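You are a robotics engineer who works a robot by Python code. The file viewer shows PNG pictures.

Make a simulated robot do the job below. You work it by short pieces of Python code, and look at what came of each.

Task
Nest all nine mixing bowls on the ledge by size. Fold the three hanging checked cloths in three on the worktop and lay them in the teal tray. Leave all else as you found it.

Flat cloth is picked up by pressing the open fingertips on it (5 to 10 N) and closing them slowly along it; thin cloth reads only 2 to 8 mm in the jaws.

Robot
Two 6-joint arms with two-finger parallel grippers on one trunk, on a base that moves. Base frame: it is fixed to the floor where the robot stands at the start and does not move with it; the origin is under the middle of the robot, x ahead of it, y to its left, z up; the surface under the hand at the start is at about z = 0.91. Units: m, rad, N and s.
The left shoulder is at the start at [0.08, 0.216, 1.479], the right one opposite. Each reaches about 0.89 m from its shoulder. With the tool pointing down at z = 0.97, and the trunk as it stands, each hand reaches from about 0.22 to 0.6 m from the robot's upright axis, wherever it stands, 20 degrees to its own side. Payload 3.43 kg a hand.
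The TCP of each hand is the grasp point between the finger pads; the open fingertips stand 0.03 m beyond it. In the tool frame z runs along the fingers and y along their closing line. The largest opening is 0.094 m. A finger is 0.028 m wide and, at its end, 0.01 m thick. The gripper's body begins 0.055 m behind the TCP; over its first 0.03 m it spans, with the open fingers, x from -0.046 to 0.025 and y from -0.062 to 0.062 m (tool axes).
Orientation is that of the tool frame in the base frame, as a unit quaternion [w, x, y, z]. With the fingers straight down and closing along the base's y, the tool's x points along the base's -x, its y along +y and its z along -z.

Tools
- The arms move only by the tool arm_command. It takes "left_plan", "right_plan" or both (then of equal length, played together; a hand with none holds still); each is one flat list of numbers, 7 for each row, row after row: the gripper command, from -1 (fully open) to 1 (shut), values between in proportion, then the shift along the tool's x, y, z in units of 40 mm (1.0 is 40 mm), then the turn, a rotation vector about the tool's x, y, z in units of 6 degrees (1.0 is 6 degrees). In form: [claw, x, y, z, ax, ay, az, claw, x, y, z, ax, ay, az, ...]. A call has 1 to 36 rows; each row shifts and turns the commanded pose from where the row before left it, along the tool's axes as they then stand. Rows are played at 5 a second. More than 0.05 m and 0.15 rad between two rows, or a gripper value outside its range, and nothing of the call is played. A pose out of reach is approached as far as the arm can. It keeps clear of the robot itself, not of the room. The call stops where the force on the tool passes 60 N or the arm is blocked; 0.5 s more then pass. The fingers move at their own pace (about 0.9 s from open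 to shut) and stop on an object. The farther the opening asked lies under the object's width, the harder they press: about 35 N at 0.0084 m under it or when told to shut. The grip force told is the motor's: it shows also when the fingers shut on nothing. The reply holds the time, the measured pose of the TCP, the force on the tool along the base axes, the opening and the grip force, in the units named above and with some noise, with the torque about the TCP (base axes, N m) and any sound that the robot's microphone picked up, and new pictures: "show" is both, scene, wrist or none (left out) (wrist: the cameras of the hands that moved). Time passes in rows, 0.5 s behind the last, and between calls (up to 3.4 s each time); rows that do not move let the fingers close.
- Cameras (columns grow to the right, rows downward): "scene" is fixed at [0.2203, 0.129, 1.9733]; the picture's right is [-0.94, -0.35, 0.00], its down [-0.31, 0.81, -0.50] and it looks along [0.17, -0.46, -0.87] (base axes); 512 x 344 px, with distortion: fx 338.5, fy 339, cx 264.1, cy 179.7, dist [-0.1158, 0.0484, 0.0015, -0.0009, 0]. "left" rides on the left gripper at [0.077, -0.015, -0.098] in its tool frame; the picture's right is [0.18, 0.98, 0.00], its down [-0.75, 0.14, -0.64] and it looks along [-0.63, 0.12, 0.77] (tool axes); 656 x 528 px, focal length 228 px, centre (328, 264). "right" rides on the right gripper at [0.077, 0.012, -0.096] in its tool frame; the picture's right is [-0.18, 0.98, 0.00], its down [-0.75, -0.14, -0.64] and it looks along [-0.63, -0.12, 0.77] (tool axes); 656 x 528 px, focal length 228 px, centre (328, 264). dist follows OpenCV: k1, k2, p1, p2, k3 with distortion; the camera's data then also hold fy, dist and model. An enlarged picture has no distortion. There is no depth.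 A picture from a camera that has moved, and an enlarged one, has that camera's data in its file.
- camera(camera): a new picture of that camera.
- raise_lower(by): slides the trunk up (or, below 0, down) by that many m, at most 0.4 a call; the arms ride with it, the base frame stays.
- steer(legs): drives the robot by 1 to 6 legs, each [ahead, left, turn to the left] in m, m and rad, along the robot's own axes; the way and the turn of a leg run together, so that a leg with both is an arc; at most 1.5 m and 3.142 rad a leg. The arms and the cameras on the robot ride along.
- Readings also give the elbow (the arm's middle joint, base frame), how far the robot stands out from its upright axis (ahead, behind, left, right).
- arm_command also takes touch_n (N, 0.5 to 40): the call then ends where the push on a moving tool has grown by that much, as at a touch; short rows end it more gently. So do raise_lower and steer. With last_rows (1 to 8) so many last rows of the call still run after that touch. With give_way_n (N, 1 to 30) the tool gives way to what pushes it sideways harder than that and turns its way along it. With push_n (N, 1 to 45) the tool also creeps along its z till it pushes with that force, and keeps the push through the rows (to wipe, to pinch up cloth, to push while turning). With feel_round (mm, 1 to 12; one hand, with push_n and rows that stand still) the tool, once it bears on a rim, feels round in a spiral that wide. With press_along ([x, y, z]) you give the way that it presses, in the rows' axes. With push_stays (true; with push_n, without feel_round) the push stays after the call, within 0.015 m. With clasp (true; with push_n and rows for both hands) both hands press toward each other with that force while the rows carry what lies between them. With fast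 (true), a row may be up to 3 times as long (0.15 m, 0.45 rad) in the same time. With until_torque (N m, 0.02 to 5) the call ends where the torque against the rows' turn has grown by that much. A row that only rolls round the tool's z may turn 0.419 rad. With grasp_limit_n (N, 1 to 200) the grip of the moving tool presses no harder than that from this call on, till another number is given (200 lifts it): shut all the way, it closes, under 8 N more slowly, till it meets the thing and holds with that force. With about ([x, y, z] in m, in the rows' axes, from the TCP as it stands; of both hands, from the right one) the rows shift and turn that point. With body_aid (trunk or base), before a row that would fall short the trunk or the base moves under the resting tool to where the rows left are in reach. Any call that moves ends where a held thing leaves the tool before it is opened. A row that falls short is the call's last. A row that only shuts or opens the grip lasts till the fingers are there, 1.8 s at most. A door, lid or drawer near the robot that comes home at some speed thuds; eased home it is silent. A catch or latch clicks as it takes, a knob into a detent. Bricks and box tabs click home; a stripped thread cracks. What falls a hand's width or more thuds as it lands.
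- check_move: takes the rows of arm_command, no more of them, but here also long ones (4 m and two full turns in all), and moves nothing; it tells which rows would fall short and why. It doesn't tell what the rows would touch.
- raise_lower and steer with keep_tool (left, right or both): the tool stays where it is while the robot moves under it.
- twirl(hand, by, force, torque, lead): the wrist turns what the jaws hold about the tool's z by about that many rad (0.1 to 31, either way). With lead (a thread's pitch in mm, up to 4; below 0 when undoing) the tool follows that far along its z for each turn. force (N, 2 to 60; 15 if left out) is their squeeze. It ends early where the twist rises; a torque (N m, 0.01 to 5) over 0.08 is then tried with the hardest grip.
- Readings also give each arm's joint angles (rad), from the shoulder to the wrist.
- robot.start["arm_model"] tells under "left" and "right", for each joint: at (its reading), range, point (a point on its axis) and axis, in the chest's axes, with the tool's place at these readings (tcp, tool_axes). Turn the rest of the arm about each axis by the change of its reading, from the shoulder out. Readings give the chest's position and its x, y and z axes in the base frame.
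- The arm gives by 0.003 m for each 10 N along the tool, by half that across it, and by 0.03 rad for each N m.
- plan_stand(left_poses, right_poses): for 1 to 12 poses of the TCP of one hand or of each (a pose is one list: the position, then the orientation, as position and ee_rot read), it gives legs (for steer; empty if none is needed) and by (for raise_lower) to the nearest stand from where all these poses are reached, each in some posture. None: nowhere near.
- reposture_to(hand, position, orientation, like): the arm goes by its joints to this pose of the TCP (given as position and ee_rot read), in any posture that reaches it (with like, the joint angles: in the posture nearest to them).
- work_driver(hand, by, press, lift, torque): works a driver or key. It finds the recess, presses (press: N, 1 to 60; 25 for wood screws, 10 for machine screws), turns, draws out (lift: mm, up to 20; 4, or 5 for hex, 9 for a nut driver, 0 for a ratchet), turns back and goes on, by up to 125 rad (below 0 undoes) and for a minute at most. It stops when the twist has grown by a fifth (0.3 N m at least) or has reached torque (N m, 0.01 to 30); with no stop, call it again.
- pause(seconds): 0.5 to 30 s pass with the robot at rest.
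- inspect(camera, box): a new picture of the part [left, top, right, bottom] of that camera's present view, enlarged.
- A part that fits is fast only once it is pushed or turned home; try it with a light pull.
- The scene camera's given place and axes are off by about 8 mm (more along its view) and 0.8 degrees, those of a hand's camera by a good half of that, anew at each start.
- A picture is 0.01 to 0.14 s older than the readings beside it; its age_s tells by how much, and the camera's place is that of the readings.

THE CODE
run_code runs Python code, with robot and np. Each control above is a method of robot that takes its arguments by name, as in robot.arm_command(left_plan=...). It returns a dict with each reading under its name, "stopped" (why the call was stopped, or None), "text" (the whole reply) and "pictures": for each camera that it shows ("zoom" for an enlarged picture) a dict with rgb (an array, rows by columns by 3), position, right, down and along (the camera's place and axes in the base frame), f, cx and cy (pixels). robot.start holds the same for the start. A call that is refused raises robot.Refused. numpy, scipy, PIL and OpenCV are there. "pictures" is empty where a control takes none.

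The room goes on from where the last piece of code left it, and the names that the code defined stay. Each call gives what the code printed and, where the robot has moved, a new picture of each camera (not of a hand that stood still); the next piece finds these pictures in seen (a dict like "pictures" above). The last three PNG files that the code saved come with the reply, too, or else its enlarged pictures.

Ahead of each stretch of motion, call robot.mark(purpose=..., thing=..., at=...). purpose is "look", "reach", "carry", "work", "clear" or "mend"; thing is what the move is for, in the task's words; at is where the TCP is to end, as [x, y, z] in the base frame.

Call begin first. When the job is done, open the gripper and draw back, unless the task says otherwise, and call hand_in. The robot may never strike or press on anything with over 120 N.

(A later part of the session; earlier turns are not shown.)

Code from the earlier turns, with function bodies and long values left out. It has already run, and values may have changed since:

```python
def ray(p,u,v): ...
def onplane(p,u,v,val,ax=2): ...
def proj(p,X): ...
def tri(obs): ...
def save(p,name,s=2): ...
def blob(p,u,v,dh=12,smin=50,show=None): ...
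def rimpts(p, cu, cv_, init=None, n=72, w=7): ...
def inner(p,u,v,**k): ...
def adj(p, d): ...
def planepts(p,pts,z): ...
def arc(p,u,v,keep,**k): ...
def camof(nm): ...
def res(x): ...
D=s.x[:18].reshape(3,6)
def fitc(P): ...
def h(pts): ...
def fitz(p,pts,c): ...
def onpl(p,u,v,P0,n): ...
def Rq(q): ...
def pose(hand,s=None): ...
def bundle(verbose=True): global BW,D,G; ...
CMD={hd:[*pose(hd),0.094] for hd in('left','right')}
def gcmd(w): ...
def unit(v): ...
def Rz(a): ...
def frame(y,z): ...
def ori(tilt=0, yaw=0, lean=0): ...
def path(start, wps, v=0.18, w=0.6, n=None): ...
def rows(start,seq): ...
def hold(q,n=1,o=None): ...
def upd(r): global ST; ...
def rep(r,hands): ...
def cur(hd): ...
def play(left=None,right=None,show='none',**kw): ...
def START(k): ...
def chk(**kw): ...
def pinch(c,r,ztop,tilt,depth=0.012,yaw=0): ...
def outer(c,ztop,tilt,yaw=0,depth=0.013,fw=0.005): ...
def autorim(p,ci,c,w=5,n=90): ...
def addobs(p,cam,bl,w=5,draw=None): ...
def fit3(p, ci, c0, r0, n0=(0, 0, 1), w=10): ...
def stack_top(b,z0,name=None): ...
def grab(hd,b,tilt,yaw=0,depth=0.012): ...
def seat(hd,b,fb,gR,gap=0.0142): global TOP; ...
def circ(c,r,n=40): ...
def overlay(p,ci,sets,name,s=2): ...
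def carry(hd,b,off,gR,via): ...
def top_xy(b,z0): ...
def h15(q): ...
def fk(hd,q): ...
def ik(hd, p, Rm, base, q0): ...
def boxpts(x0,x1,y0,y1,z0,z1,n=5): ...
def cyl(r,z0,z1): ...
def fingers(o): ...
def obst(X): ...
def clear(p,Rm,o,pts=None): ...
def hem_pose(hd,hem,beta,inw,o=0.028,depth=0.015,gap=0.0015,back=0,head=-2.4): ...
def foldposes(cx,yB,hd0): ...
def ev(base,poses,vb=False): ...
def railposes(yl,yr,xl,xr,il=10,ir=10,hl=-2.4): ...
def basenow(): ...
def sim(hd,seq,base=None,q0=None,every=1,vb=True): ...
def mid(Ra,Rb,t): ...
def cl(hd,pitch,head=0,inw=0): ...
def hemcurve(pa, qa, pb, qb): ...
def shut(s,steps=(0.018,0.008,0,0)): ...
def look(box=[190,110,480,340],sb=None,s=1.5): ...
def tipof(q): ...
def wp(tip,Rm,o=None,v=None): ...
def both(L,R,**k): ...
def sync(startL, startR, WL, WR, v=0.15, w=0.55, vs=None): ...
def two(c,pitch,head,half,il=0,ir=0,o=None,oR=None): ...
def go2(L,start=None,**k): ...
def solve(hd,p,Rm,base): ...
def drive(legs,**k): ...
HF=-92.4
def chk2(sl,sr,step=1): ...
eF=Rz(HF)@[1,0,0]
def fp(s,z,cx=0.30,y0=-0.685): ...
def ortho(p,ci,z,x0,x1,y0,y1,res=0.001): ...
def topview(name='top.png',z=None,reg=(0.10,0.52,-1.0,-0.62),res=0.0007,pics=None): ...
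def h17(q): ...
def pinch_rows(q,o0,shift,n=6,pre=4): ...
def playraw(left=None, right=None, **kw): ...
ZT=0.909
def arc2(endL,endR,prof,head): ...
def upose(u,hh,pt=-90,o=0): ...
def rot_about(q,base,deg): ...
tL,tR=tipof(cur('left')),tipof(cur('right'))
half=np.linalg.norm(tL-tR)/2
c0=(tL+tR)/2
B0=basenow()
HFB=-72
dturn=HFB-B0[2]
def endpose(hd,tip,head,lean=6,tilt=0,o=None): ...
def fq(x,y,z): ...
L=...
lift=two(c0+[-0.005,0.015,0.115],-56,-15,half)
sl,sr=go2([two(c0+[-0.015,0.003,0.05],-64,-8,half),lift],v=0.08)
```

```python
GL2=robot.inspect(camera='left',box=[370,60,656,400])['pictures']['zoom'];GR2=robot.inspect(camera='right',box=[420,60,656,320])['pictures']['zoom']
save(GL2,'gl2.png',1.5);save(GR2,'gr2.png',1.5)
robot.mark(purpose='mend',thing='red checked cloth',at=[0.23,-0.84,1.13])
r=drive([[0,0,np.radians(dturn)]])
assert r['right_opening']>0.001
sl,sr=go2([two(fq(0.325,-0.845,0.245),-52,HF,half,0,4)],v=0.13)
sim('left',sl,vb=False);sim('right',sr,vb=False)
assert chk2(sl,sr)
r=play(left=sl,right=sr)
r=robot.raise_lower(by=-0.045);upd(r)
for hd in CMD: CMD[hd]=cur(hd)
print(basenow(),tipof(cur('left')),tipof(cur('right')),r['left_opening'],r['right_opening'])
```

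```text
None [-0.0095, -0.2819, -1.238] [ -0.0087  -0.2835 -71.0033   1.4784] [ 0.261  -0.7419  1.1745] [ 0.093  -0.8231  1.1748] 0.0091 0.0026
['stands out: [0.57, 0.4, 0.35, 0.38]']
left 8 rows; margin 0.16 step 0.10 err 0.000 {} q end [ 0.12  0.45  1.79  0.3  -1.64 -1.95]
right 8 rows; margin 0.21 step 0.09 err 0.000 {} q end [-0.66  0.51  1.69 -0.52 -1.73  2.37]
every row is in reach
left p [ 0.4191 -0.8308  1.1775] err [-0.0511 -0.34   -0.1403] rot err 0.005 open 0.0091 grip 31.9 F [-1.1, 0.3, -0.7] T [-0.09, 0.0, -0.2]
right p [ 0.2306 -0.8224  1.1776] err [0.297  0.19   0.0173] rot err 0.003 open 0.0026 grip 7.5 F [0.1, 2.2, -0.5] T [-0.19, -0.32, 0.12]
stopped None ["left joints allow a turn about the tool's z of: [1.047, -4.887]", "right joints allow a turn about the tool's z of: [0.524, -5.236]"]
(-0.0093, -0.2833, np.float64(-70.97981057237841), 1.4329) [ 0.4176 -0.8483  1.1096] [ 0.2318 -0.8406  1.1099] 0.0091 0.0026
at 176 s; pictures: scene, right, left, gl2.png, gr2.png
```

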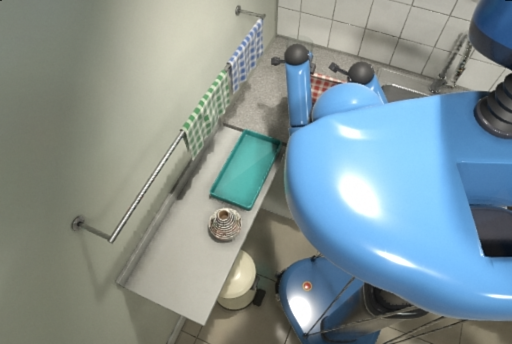

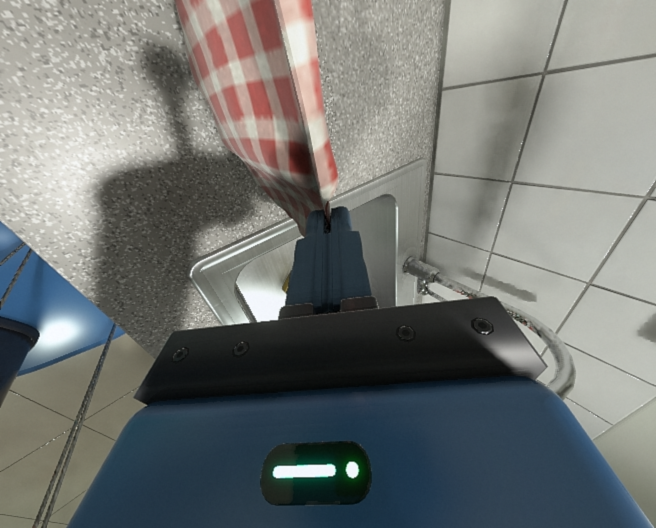

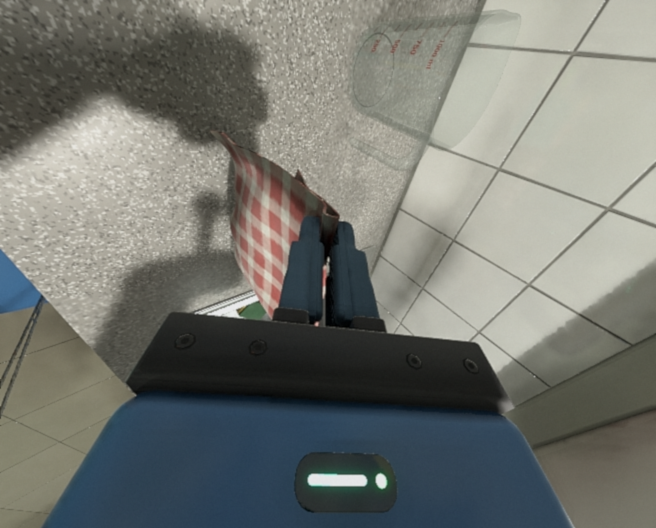

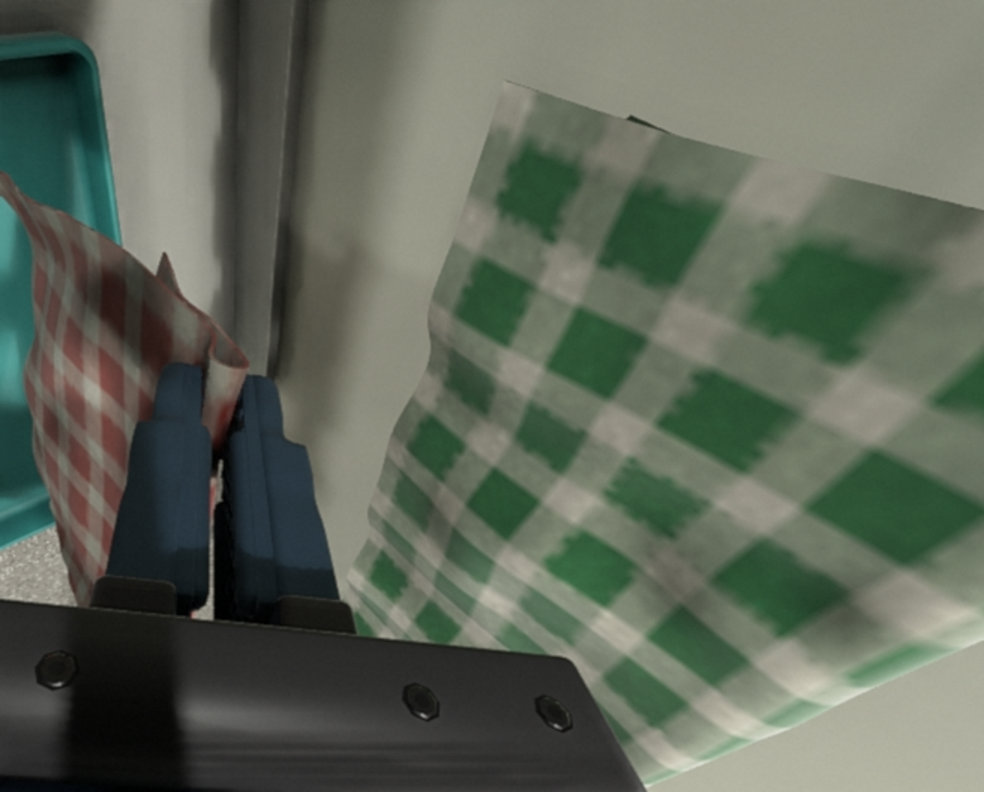

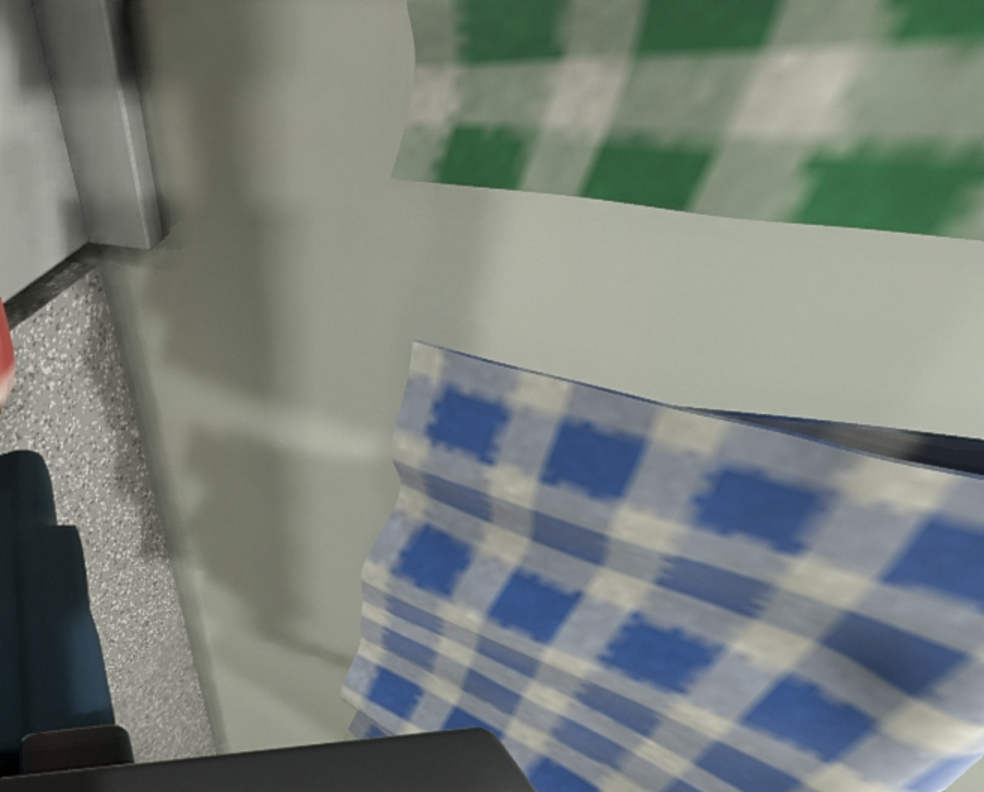

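```python
L=[two(fq(0.325,-0.848,0.168),-54,HF,half,0,4),two(fq(0.327,-0.805,0.14),-57,HF,half,0,4),two(fq(0.33,-0.738,0.075),-61,HF,half,0,3),two(fq(0.332,-0.688,0.018),-65,HF,half,0,2)]
sl,sr=go2(L,v=0.09)
assert chk2(sl,sr)
robot.mark(purpose='mend',thing='red checked cloth',at=list(map(float,sr[-1][0])))
r=play(left=sl,right=sr)
TP=topview(z=0.913,reg=(0.12,0.54,-0.95,-0.60))
```

```text
every row is in reach
left p [ 0.4257 -0.6791  0.9532] err [-0.2086  0.1463 -0.9892] rot err 0.008 open 0.0093 grip 31.9 F [0.2, -0.2, -0.6] T [0.02, 0.1, -0.36]
right p [ 0.2382 -0.6714  0.9537] err [ 0.0932 -0.0172 -0.4727] rot err 0.005 open 0.0026 grip 7.4 F [-2.6, 0.7, -1.4] T [-0.05, -0.54, 0.02]
stopped None ["left joints allow a turn about the tool's z of: [0.698, -5.061]", "right joints allow a turn about the tool's z of: [0.175, -5.76]"]
at 181 s; pictures: scene, right, left, top.png
```

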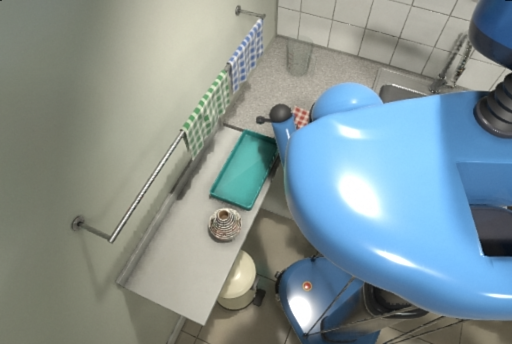

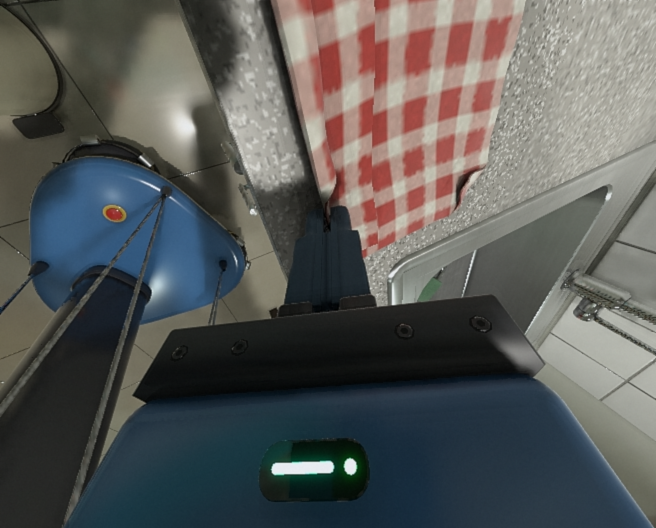

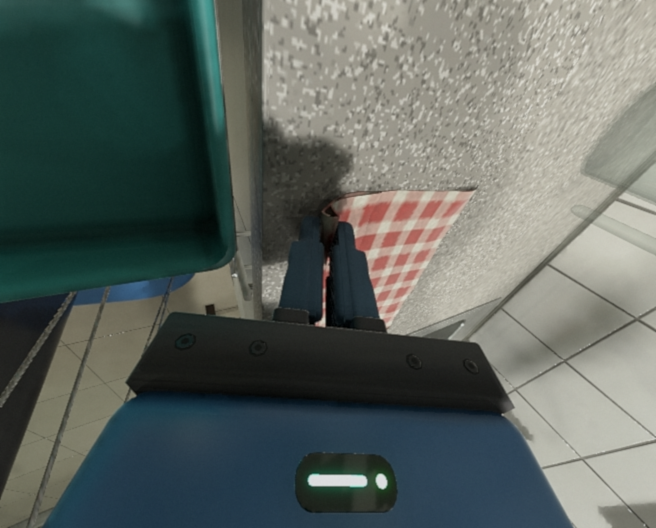

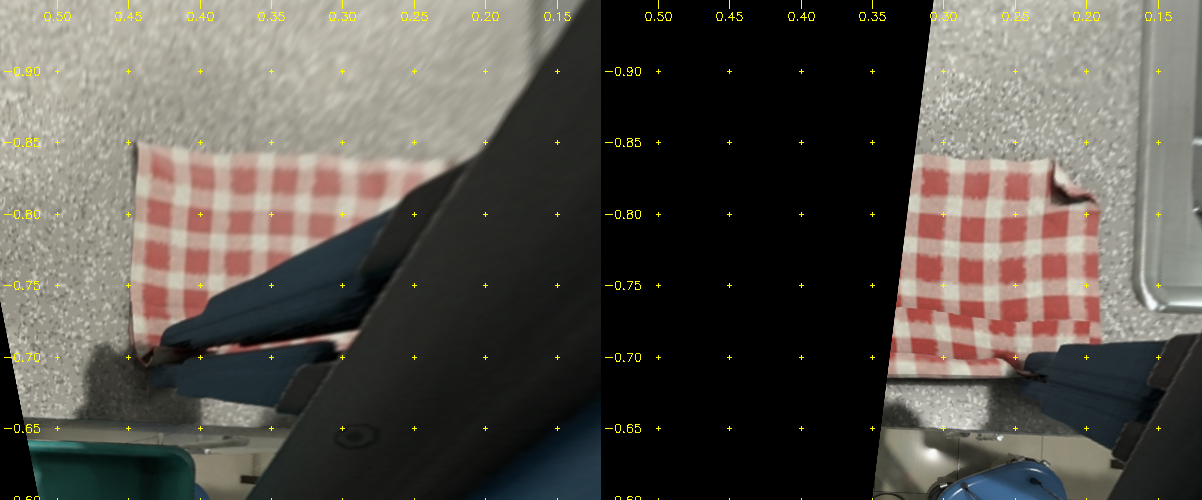

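```python
sl,sr=go2([two(fq(0.332,-0.688,0.017),-65,HF,half,0,2,o=0.02,oR=0.016),two(fq(0.332,-0.682,0.022),-65,HF,half,0,2,o=0.028),two(fq(0.332,-0.678,0.05),-68,HF,half,0,1,o=0.03)],v=0.05)
robot.mark(purpose='clear',thing='red checked cloth',at=list(map(float,sr[-1][0])))
r=play(left=sl,right=sr)
sl,sr=go2([(wp(fq(0.425,-0.838,0.04),cl('left',-90,HF),0.032),wp(fq(0.222,-0.815,0.045),cl('right',-90,HF),0.032))],v=0.12)
assert chk2(sl,sr)
robot.mark(purpose='reach',thing='red checked cloth',at=list(map(float,sr[-1][0]-[0,0,0.04])))
r=play(left=sl,right=sr)
K=look([150,90,450,330]);TP=topview(z=0.913,reg=(0.12,0.54,-0.95,-0.60))
```

```text
left p [ 0.4259 -0.6716  0.9869] err [ 0.0517 -0.9147  0.0845] rot err 0.010 open 0.0293 grip 0.1 F [0.9, 0.8, -0.8] T [-0.13, 0.06, -0.27]
right p [ 0.2386 -0.6629  0.9864] err [ 0.0303 -0.0622 -0.4113] rot err 0.002 open 0.0294 grip 0.0 F [-2.1, 3.2, -1.6] T [-0.44, -0.48, -0.07]
stopped None ["left joints allow a turn about the tool's z of: [0.873, -5.061]", "right joints allow a turn about the tool's z of: [0.175, -5.585]"]
every row is in reach
left p [ 0.4249 -0.8385  0.9797] err [-0.1 -0.5  0.7] rot err 0.002 open 0.0314 grip 0.2 F [-0.6, 1.0, -1.2] T [0.01, -0.11, -0.22]
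right p [ 0.221  -0.8158  0.9836] err [-1.  -0.8 -0.4] rot err 0.002 open 0.0315 grip 0.1 F [-3.3, 1.2, -1.2] T [-0.2, -0.63, -0.19]
stopped None ["left joints allow a turn about the tool's z of: [1.047, -4.887]", "right joints allow a turn about the tool's z of: [0.524, -5.411]"]
at 185 s; pictures: scene, right, left, k1.png, k2.png, top.png
```

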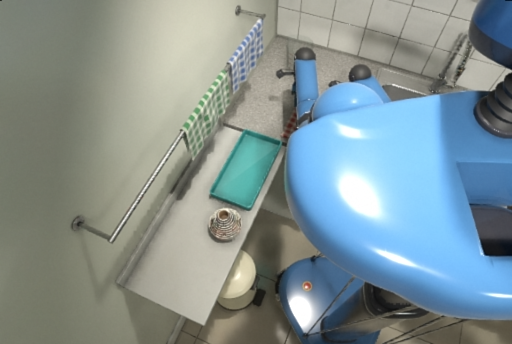

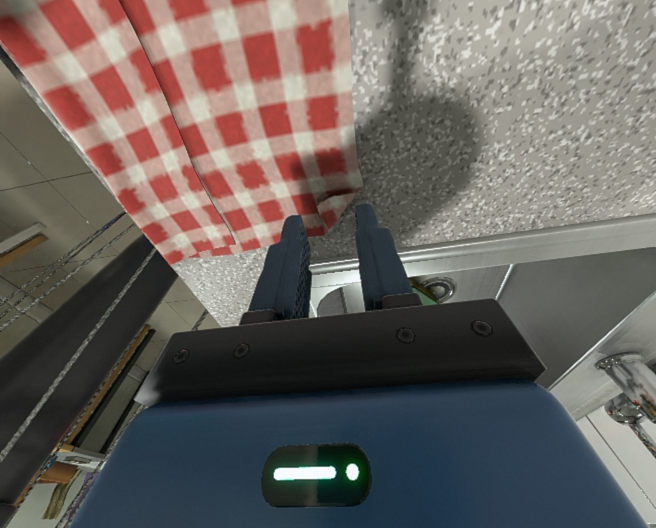

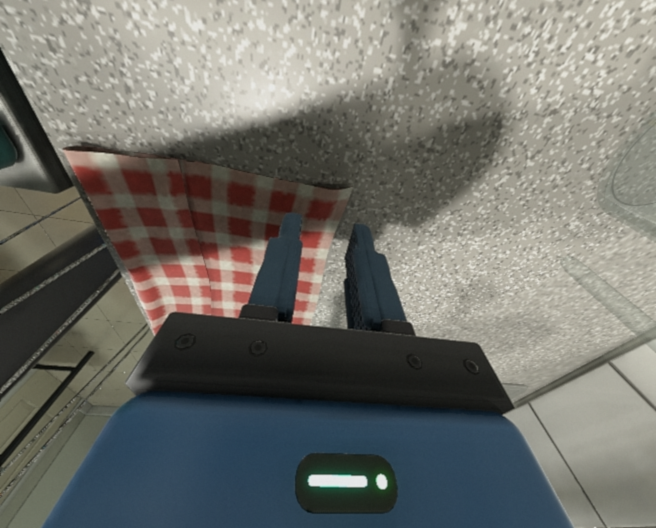

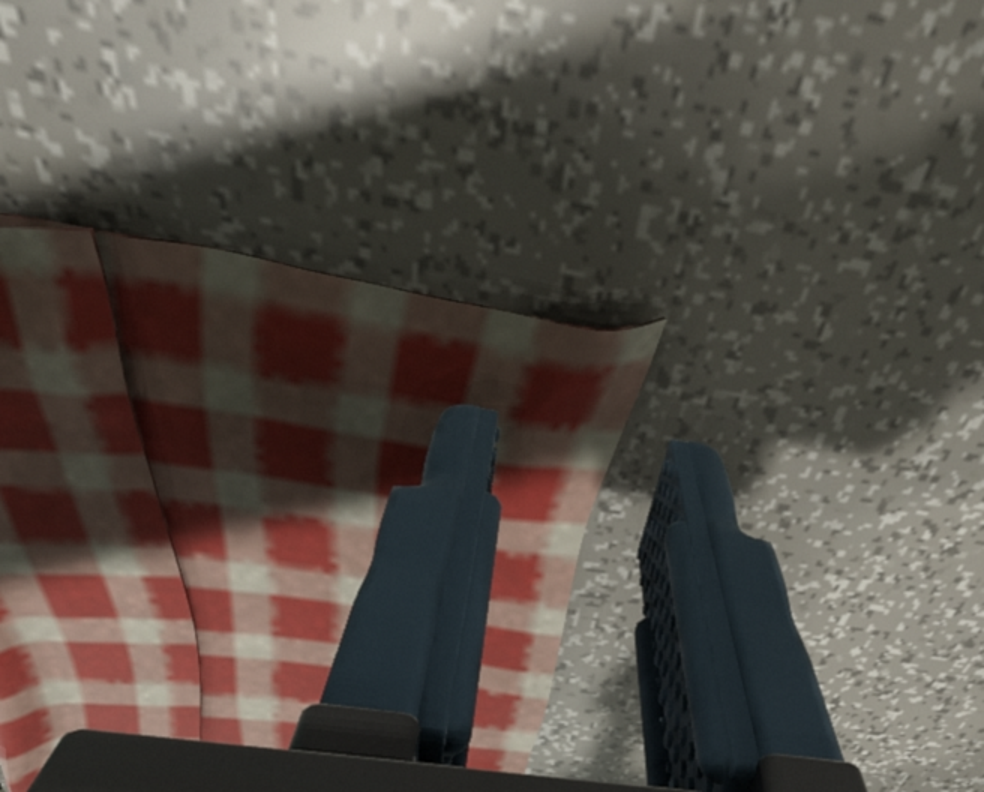

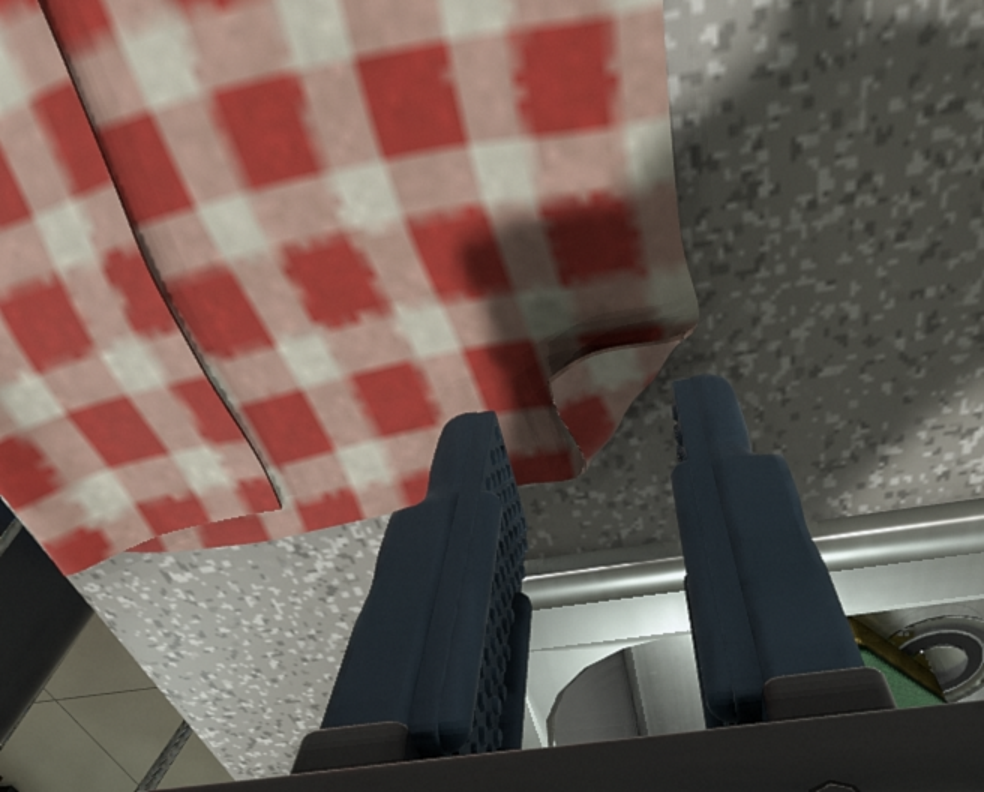

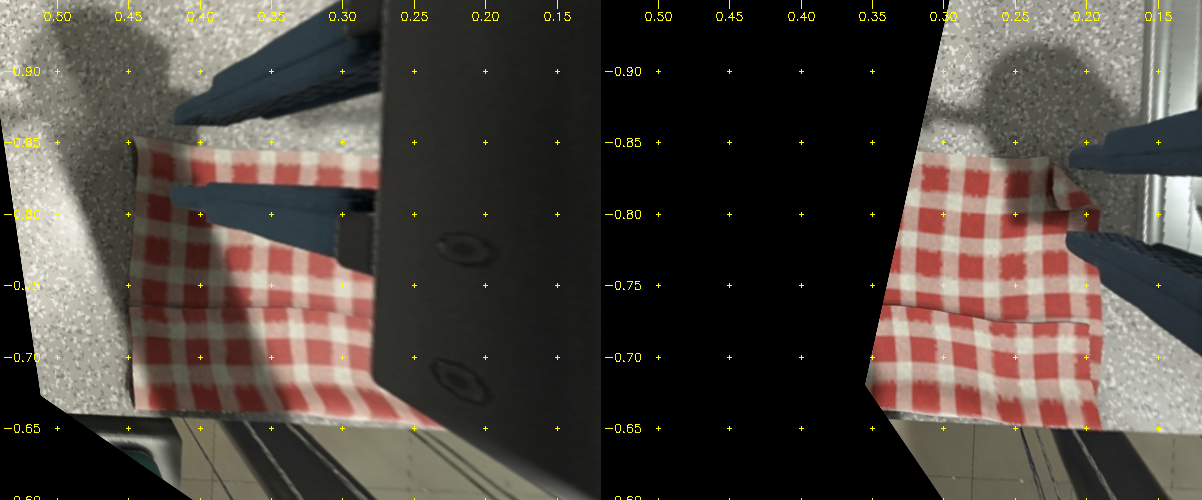

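```python
Rr=cl('right',-88,HF);o=0.06
def near(x,y,z): return wp(np.array([x,y,z])+eF*o/2+[0,0,0.001],Rr,o)
sr=path(cur('right'),[near(0.216,-0.786,0.935),near(0.216,-0.788,0.917)+(0.05,),near(0.208,-0.815,0.9165)+(0.035,),near(0.200,-0.838,0.9135)+(0.035,),near(0.203,-0.838,0.935)+(0.06,)],v=0.08)
sim('right',sr,vb=False)
robot.mark(purpose='mend',thing='red checked cloth',at=list(map(float,sr[-1][0])))
r=play(right=sr)
K=look([150,90,450,330])
```

```text
right 14 rows; margin 0.25 step 0.04 err 0.000 {'top': 0.003} q end [-0.4   0.7   0.97 -0.02 -1.64  2.35]
right p [ 0.2025 -0.8664  0.9664] err [0.7124 0.5276 0.4183] rot err 0.003 open 0.0595 grip 0.0 F [-2.2, 3.0, -0.9] T [-0.36, -0.41, -0.15]
stopped None ["right joints allow a turn about the tool's z of: [0.524, -5.236]"]
at 188 s; pictures: scene, right, k1.png, k2.png
```

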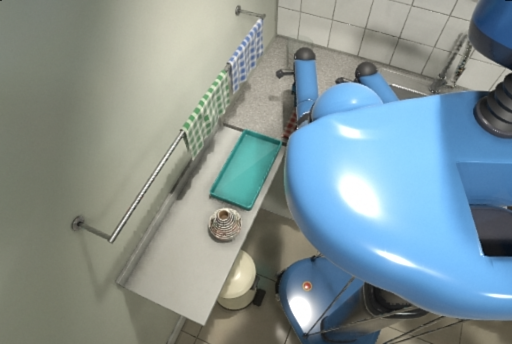

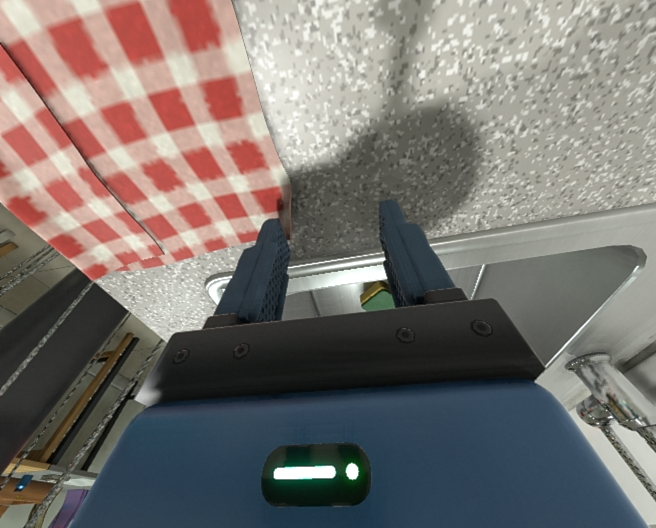

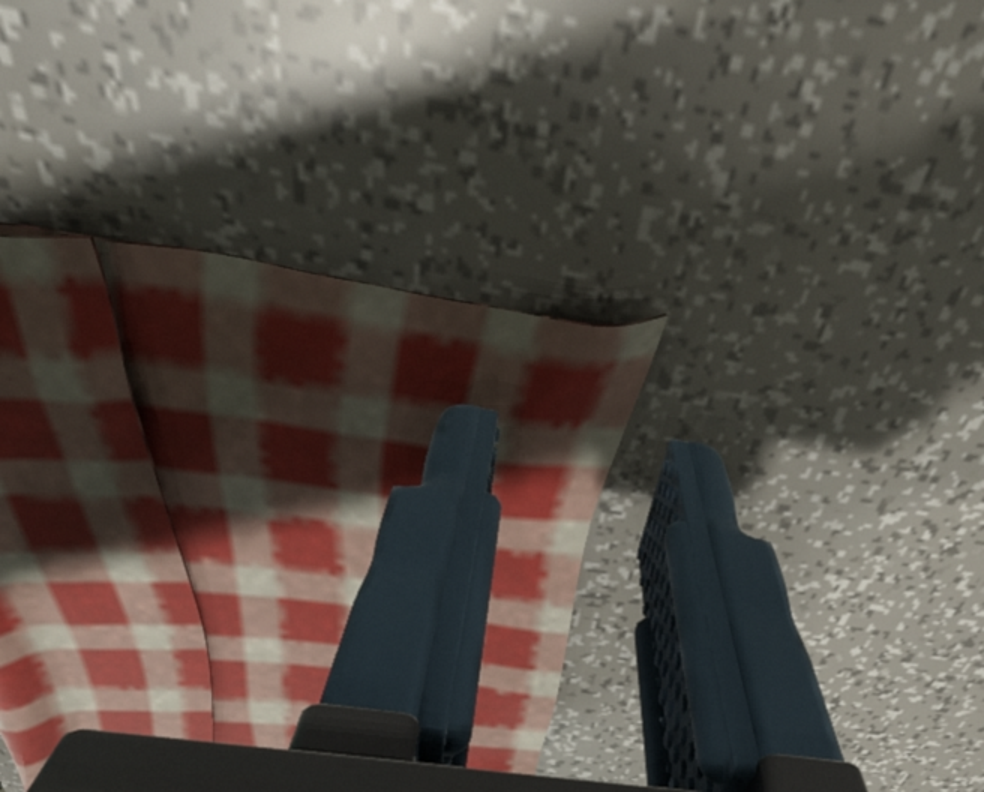

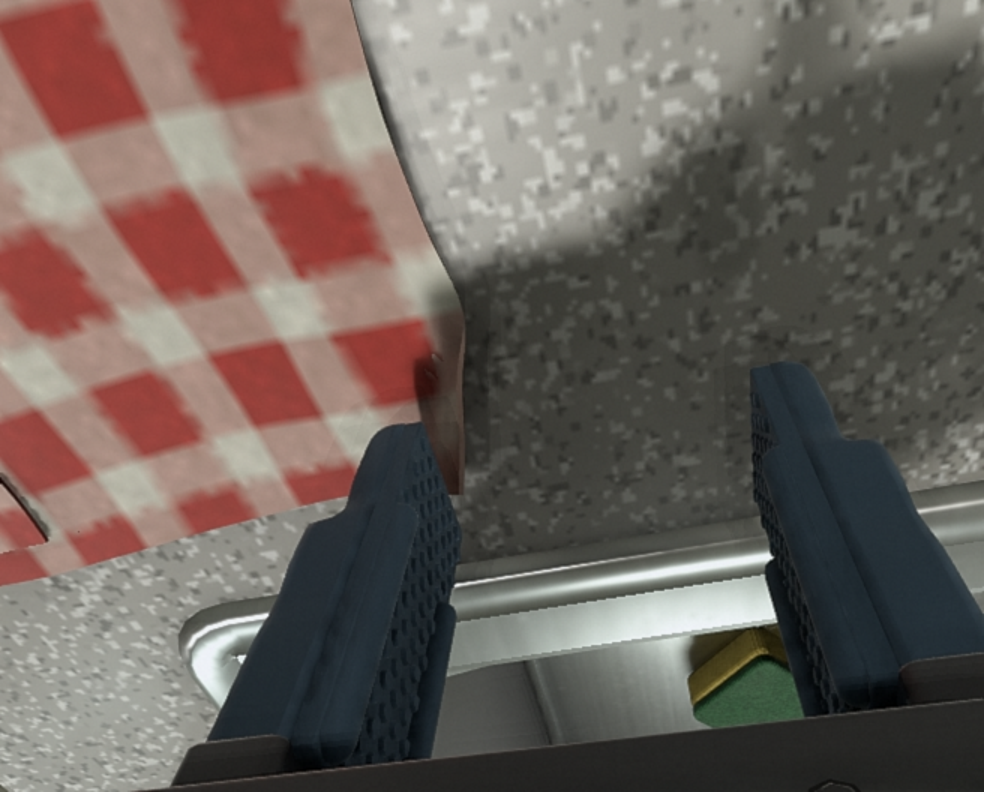

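```python
k1,k2=adj(K[0],D[1]),adj(K[1],D[2])
AL=onplane(k1,*h15([666,315]),0.918);AL2=onplane(k1,*h15([622,430]),0.913);AR=onplane(k2,*h15([461,494]),0.918);AR2=onplane(k2,*h15([463,350]),0.915)
sL=onplane(k1,*h15([560,316]),0.913);sR=onplane(k2,*h15([330,500]),0.913)
print(AL,AL2,sL,AR,AR2,sR)
print('B hem',onplane(k1,*h15([92,238]),0.915),onplane(k2,*h15([48,541]),0.915))
HC=-92.4;eC=Rz(HC)@[1,0,0];eS=Rz(HC)@[0,1,0]
def hem_pinch(pl,pr,sgn,head,o0=0.032,bite=0.018,force=6):
    # sgn=+1: the cloth lies beyond the hem (outer finger toward the robot); -1: the cloth lies toward the robot
    e=Rz(head)@[1,0,0]*sgn;pt=-90+3*sgn
    gl=np.array(pl)+e*(bite-o0/2);gr=np.array(pr)+e*(bite-o0/2);gl[2]=gr[2]=ZT+0.006
    W=[(wp(gl+[0,0,0.012],cl('left',pt,head),o0),wp(gr+[0,0,0.012],cl('right',pt,head),o0)),(wp(gl,cl('left',pt,head),o0),wp(gr,cl('right',pt,head),o0))]
    sl,sr=go2(W,v=0.07)
    assert chk2(sl,sr)
    r=play(left=sl,right=sr)
    r=playraw(left=pinch_rows(CMD['left'],o0,e,pre=3),right=pinch_rows(CMD['right'],o0,e,pre=3),push_n=force)
    a,b=cur('left'),cur('right');dzs=(0.002,0.004,0.007,0.012,0.017)
    return play(left=[[a[0]+[0,0,dz],a[1],0.0] for dz in dzs],right=[[b[0]+[0,0,dz],b[1],0.0] for dz in dzs])
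pl=AL2+eS*((sL-AL2)@eS-0.016);pr=AR2+eS*((sR-AR2)@eS+0.016);print(pl,pr)
robot.mark(purpose='reach',thing='red checked cloth',at=[float(pr[0]),float(pr[1]),0.941])
r=hem_pinch(pl,pr,-1,HC)
K=look([120,90,420,330])
```

```text
[ 0.4509 -0.8545  0.918 ] [ 0.4196 -0.8508  0.913 ] [ 0.4456 -0.8323  0.913 ] [ 0.1885 -0.8332  0.918 ] [ 0.2205 -0.8441  0.915 ] [ 0.1912 -0.801   0.913 ]
B hem [ 0.4492 -0.7366  0.915 ] [ 0.1973 -0.7314  0.915 ]
[ 0.4288 -0.8511  0.913 ] [ 0.2054 -0.8435  0.915 ]
every row is in reach
left p [ 0.4287 -0.851   0.9455] err [-0.1085 -0.2839  0.5411] rot err 0.002 open 0.0314 grip 0.0 F [1.0, 2.3, -0.9] T [-0.11, 0.24, -0.17]
right p [ 0.2053 -0.8429  0.9446] err [-0.1116  0.138  -0.3589] rot err 0.003 open 0.0315 grip 0.0 F [-3.7, 2.5, -2.4] T [-0.26, -0.59, -0.01]
stopped None ["left joints allow a turn about the tool's z of: [1.047, -4.887]", "right joints allow a turn about the tool's z of: [0.524, -5.236]"]
left p [ 0.4278 -0.8362  0.9416] err [-1.6157  0.0288 -3.3589] rot err 0.009 open 0.0019 grip 34.6 F [-1.2, -0.2, 5.1] T [0.11, -0.09, -0.26]
right p [ 0.2061 -0.8291  0.9407] err [ 0.0812 -0.5493 -4.2589] rot err 0.007 open 0.0059 grip 5.2 F [-1.7, -1.0, 5.2] T [-0.18, -0.48, -0.14]
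stopped None ["left joints allow a turn about the tool's z of: [1.047, -4.887]", "right joints allow a turn about the tool's z of: [0.524, -5.236]"]
left p [ 0.4291 -0.8357  0.955 ] err [ 1.3  0.5 -3.6] rot err 0.004 open 0.0019 grip 35.1 F [1.5, 1.3, -2.2] T [0.15, 0.38, -0.31]
right p [ 0.2063 -0.828   0.9536] err [ 0.2  1.1 -4.1] rot err 0.005 open 0.0019 grip 34.9 F [-3.5, 2.8, -0.7] T [-0.41, -0.71, -0.16]
stopped None ["left joints allow a turn about the tool's z of: [1.047, -4.887]", "right joints allow a turn about the tool's z of: [0.524, -5.236]"]
at 193 s; pictures: scene, right, left, k1.png, k2.png
```

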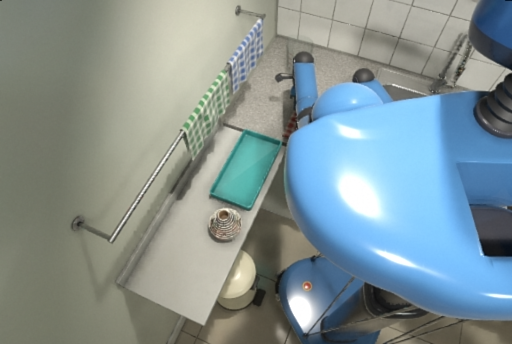

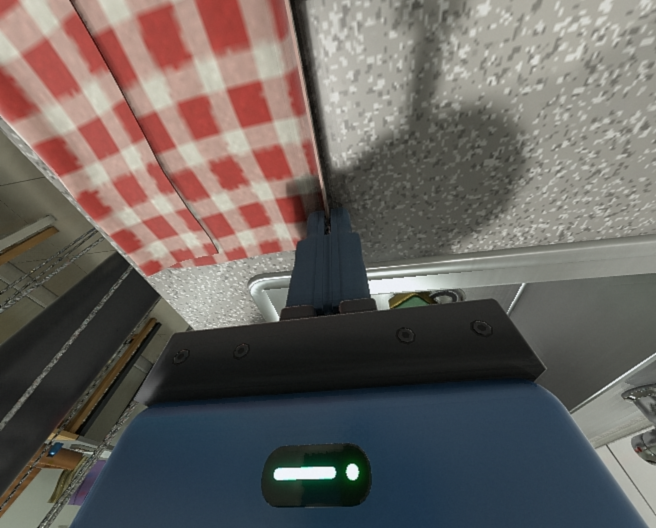

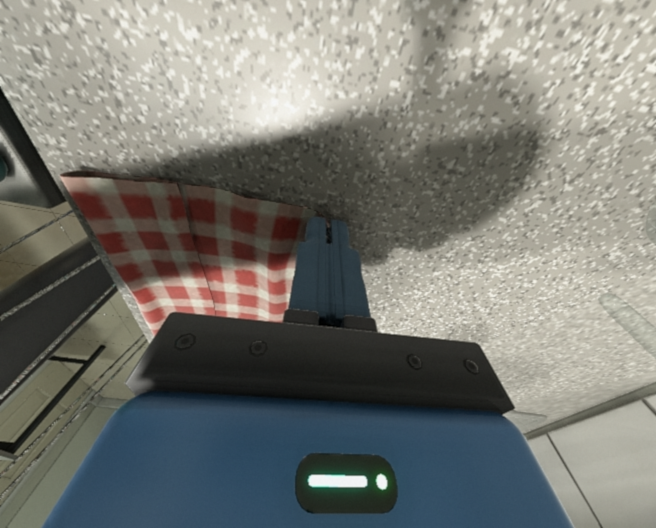

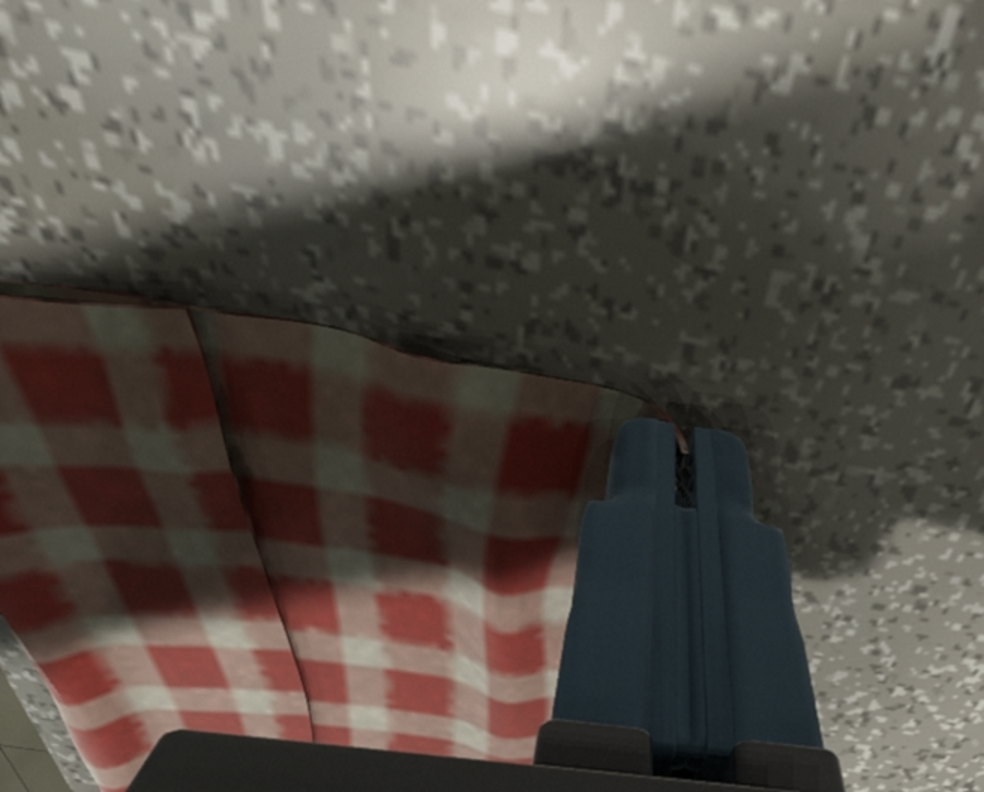

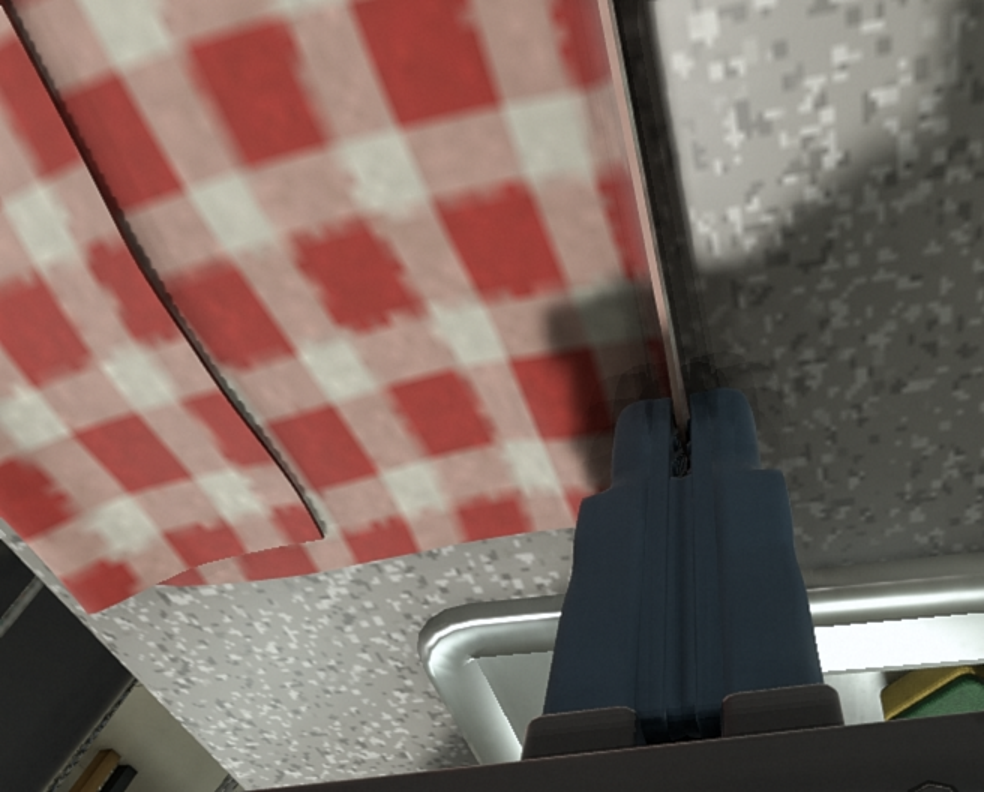

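```python
pL=adj(seen['left'],D[1]);pR=adj(seen['right'],D[2])
FL_=onplane(pL,62,176,0.917);FR_=onplane(pR,150,277,0.917);print(FL_,FR_)
tL,tR=tipof(cur('left')),tipof(cur('right'));print((tL-FL_)@eC,(tR-FR_)@eC,(tL-FL_)@eS,(tR-FR_)@eS)
aL,aR=tL-eC*((tL-FL_)@eC),tR-eC*((tR-FR_)@eC)
def vpose(u,hh,pt=-90,o=0,ir=0):
    a=aL+eC*u;b=aR+eC*u;a[2]=b[2]=ZT+hh
    return wp(a,cl('left',pt,HC),o),wp(b,cl('right',pt,HC,ir),o)
sl,sr=go2([vpose(0.148,0.048,-88),vpose(0.097,0.073,-80),vpose(0.046,0.056,-72,ir=1),vpose(0.016,0.021,-68,ir=2)],v=0.07)
sim('left',sl,vb=False);sim('right',sr,vb=False)
assert chk2(sl,sr)
robot.mark(purpose='work',thing='red checked cloth',at=list(map(float,sr[-1][0])))
r=play(left=sl,right=sr)
K=look([220,90,520,330])
```

```text
[ 0.4415 -0.671   0.917 ] [ 0.1834 -0.6627  0.917 ]
0.16365869103750869 0.16271231291570118 -0.0054764572663705555 0.029858580287479886
left 15 rows; margin 0.17 step 0.13 err 0.000 {'ledge': 0.032, 'tray': 0.011, 'top': 0.016} q end [ 0.28  0.09  1.83  0.23 -1.61 -2.18]
right 15 rows; margin 0.13 step 0.09 err 0.000 {'top': 0.016} q end [-0.85  0.21  1.66 -0.35 -1.7   2.71]
every row is in reach
left p [ 0.4358 -0.6751  0.9577] err [ 0.0173  0.4025 -0.1155] rot err 0.006 open 0.0019 grip 34.7 F [-0.9, 1.0, -1.4] T [-0.07, 0.02, -0.26]
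right p [ 0.2113 -0.6684  0.9575] err [-0.6595  0.2524 -0.2986] rot err 0.009 open 0.0019 grip 35.3 F [-1.4, 2.6, -2.9] T [-0.53, -0.3, 0.11]
stopped None ["left joints allow a turn about the tool's z of: [0.698, -5.061]", "right joints allow a turn about the tool's z of: [0.175, -5.585]"]
at 196 s; pictures: scene, right, left, k1.png, k2.png
```

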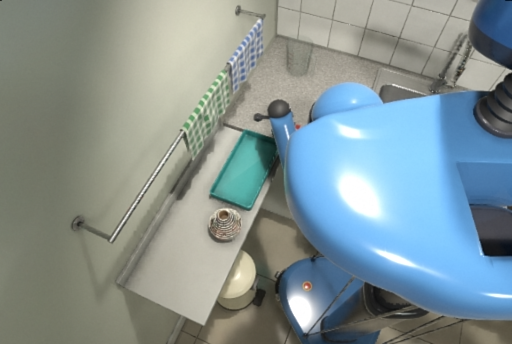

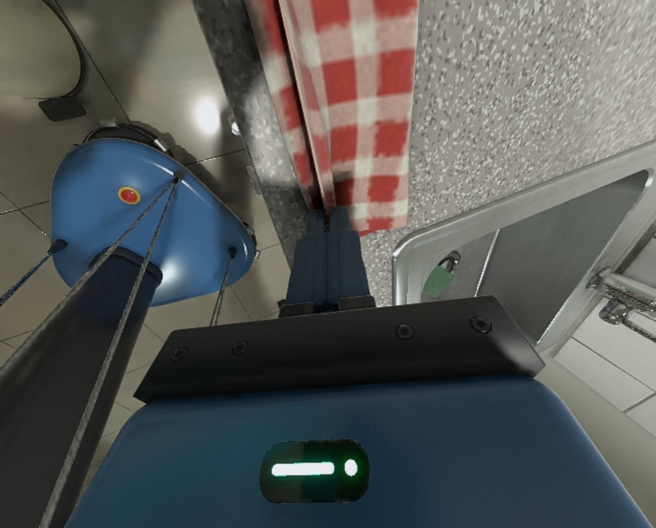

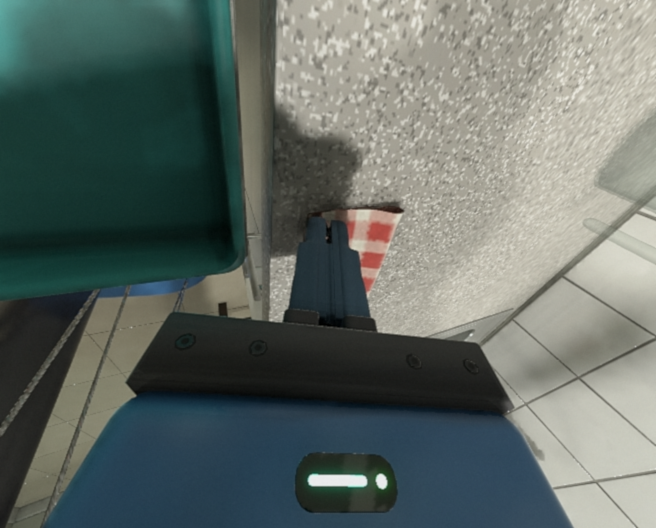

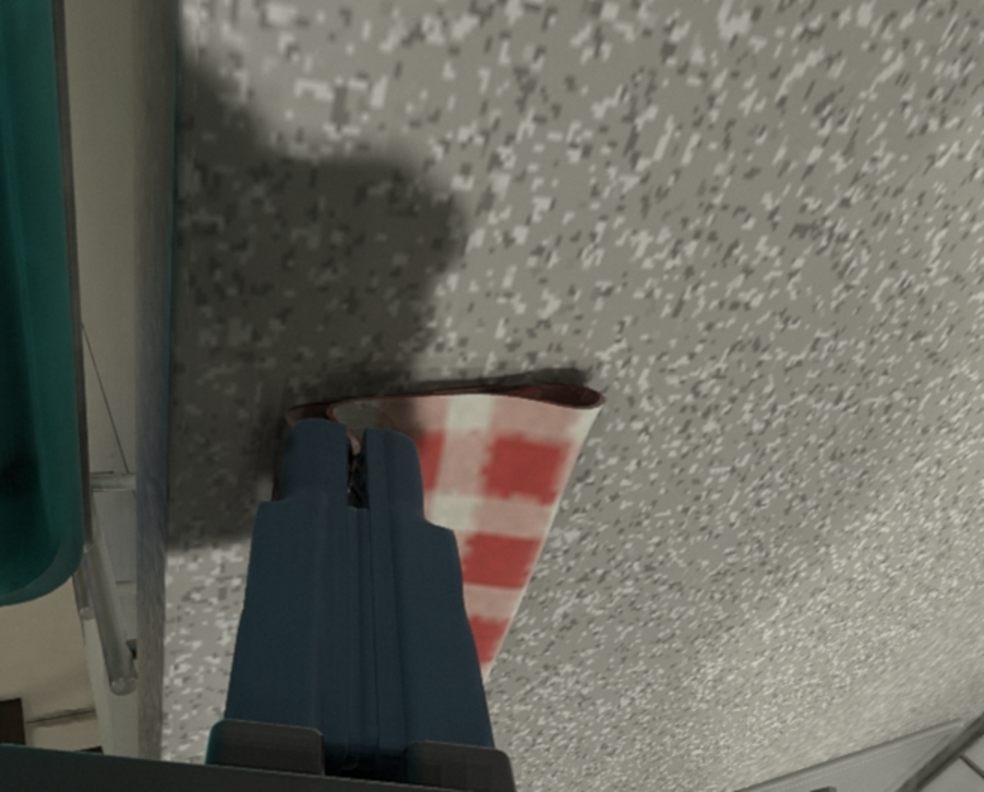

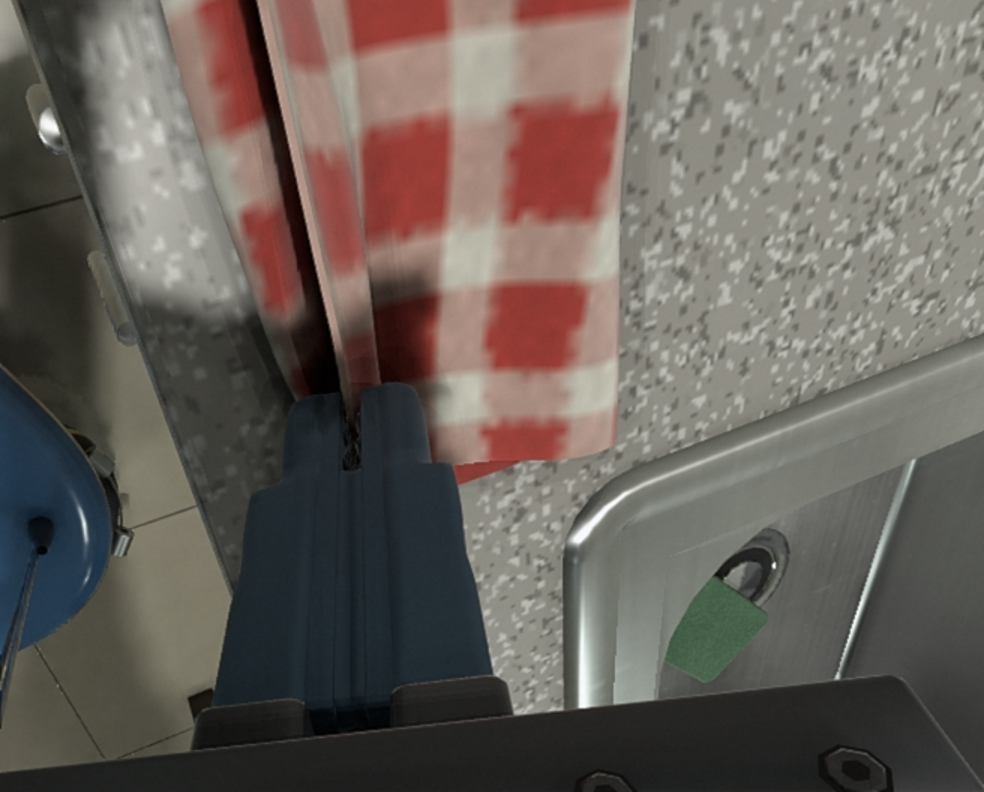

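```python
k1,k2=adj(K[0],D[1]),adj(K[1],D[2])
print(onplane(k1,*h15([604,398]),0.917),onplane(k1,*h15([288,413]),0.916),onplane(k2,*h15([614,444]),0.918),onplane(k2,*h15([460,484]),0.912),onplane(k2,*h15([460,463]),0.92))
aL=aL-eS*0.006;aR=aR-eS*0.008
sl,sr=go2([vpose(0.015,0.019,-68,ir=2)],v=0.03)
robot.mark(purpose='work',thing='red checked cloth',at=list(map(float,sr[-1][0])))
a,b=go2([vpose(0.010,0.019,-68,0.016,2),vpose(0.004,0.023,-68,0.024,2),vpose(0.0,0.048,-70,0.028,2)],start=(sl[-1],sr[-1]),v=0.05)
r=play(left=sl+hold(sl[-1])+a,right=sr+hold(sr[-1])+b)
sl,sr=go2([(endpose('left',fq(0.435,-0.712,0.045),HC,o=0.036),endpose('right',fq(0.192,-0.704,0.045),HC,o=0.036))],v=0.1,w=0.7)
sim('left',sl,vb=False);sim('right',sr,vb=False)
assert chk2(sl,sr)
robot.mark(purpose='reach',thing='folded red cloth',at=list(map(float,sr[-1][0]-[0,0,0.04])))
r=play(left=sl,right=sr)
K=look([150,90,510,330]);TP=topview(z=0.916,reg=(0.12,0.54,-0.85,-0.60))
```

```text
[ 0.4438 -0.7577  0.917 ] [ 0.4454 -0.6781  0.916 ] [ 0.1811 -0.7446  0.918 ] [ 0.1833 -0.7054  0.912 ] [ 0.1945 -0.7027  0.92  ]
left p [ 0.4304 -0.6606  0.9856] err [-0.0171 -0.358   0.4092] rot err 0.007 open 0.0277 grip 0.0 F [-0.3, 0.1, -1.1] T [0.09, -0.08, -0.28]
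right p [ 0.2048 -0.6535  0.9856] err [ 0.2044 -0.1924  0.4264] rot err 0.004 open 0.0278 grip 0.1 F [-1.7, 2.9, -1.2] T [-0.33, -0.34, -0.01]
stopped None ["left joints allow a turn about the tool's z of: [0.698, -5.061]", "right joints allow a turn about the tool's z of: [0.175, -5.585]"]
left 13 rows; margin 0.03 step 0.14 err 0.000 {'ledge': 0.041, 'tray': 0.011, 'top': 0.039} q end [ 0.18  0.4   1.52  0.1  -1.97 -0.52]
right 13 rows; margin 0.12 step 0.15 err 0.000 {'top': 0.039} q end [-0.58  0.3   1.68  0.06 -1.89  0.98]
every row is in reach
left p [ 0.4385 -0.7118  0.9834] err [ 0.3669  0.3313 -0.4357] rot err 0.008 open 0.0357 grip 0.0 F [1.3, 2.6, -1.2] T [-0.31, 0.24, -0.05]
right p [ 0.1893 -0.704   0.984 ] err [ 0.4331 -0.1313  0.1643] rot err 0.003 open 0.0358 grip 0.0 F [-0.5, 0.8, -2.1] T [-0.16, -0.18, 0.0]
stopped None ["left joints allow a turn about the tool's z of: [2.443, -3.491]", "right joints allow a turn about the tool's z of: [1.92, -3.84]"]
at 202 s; pictures: scene, right, left, k1.png, k2.png, top.png
```

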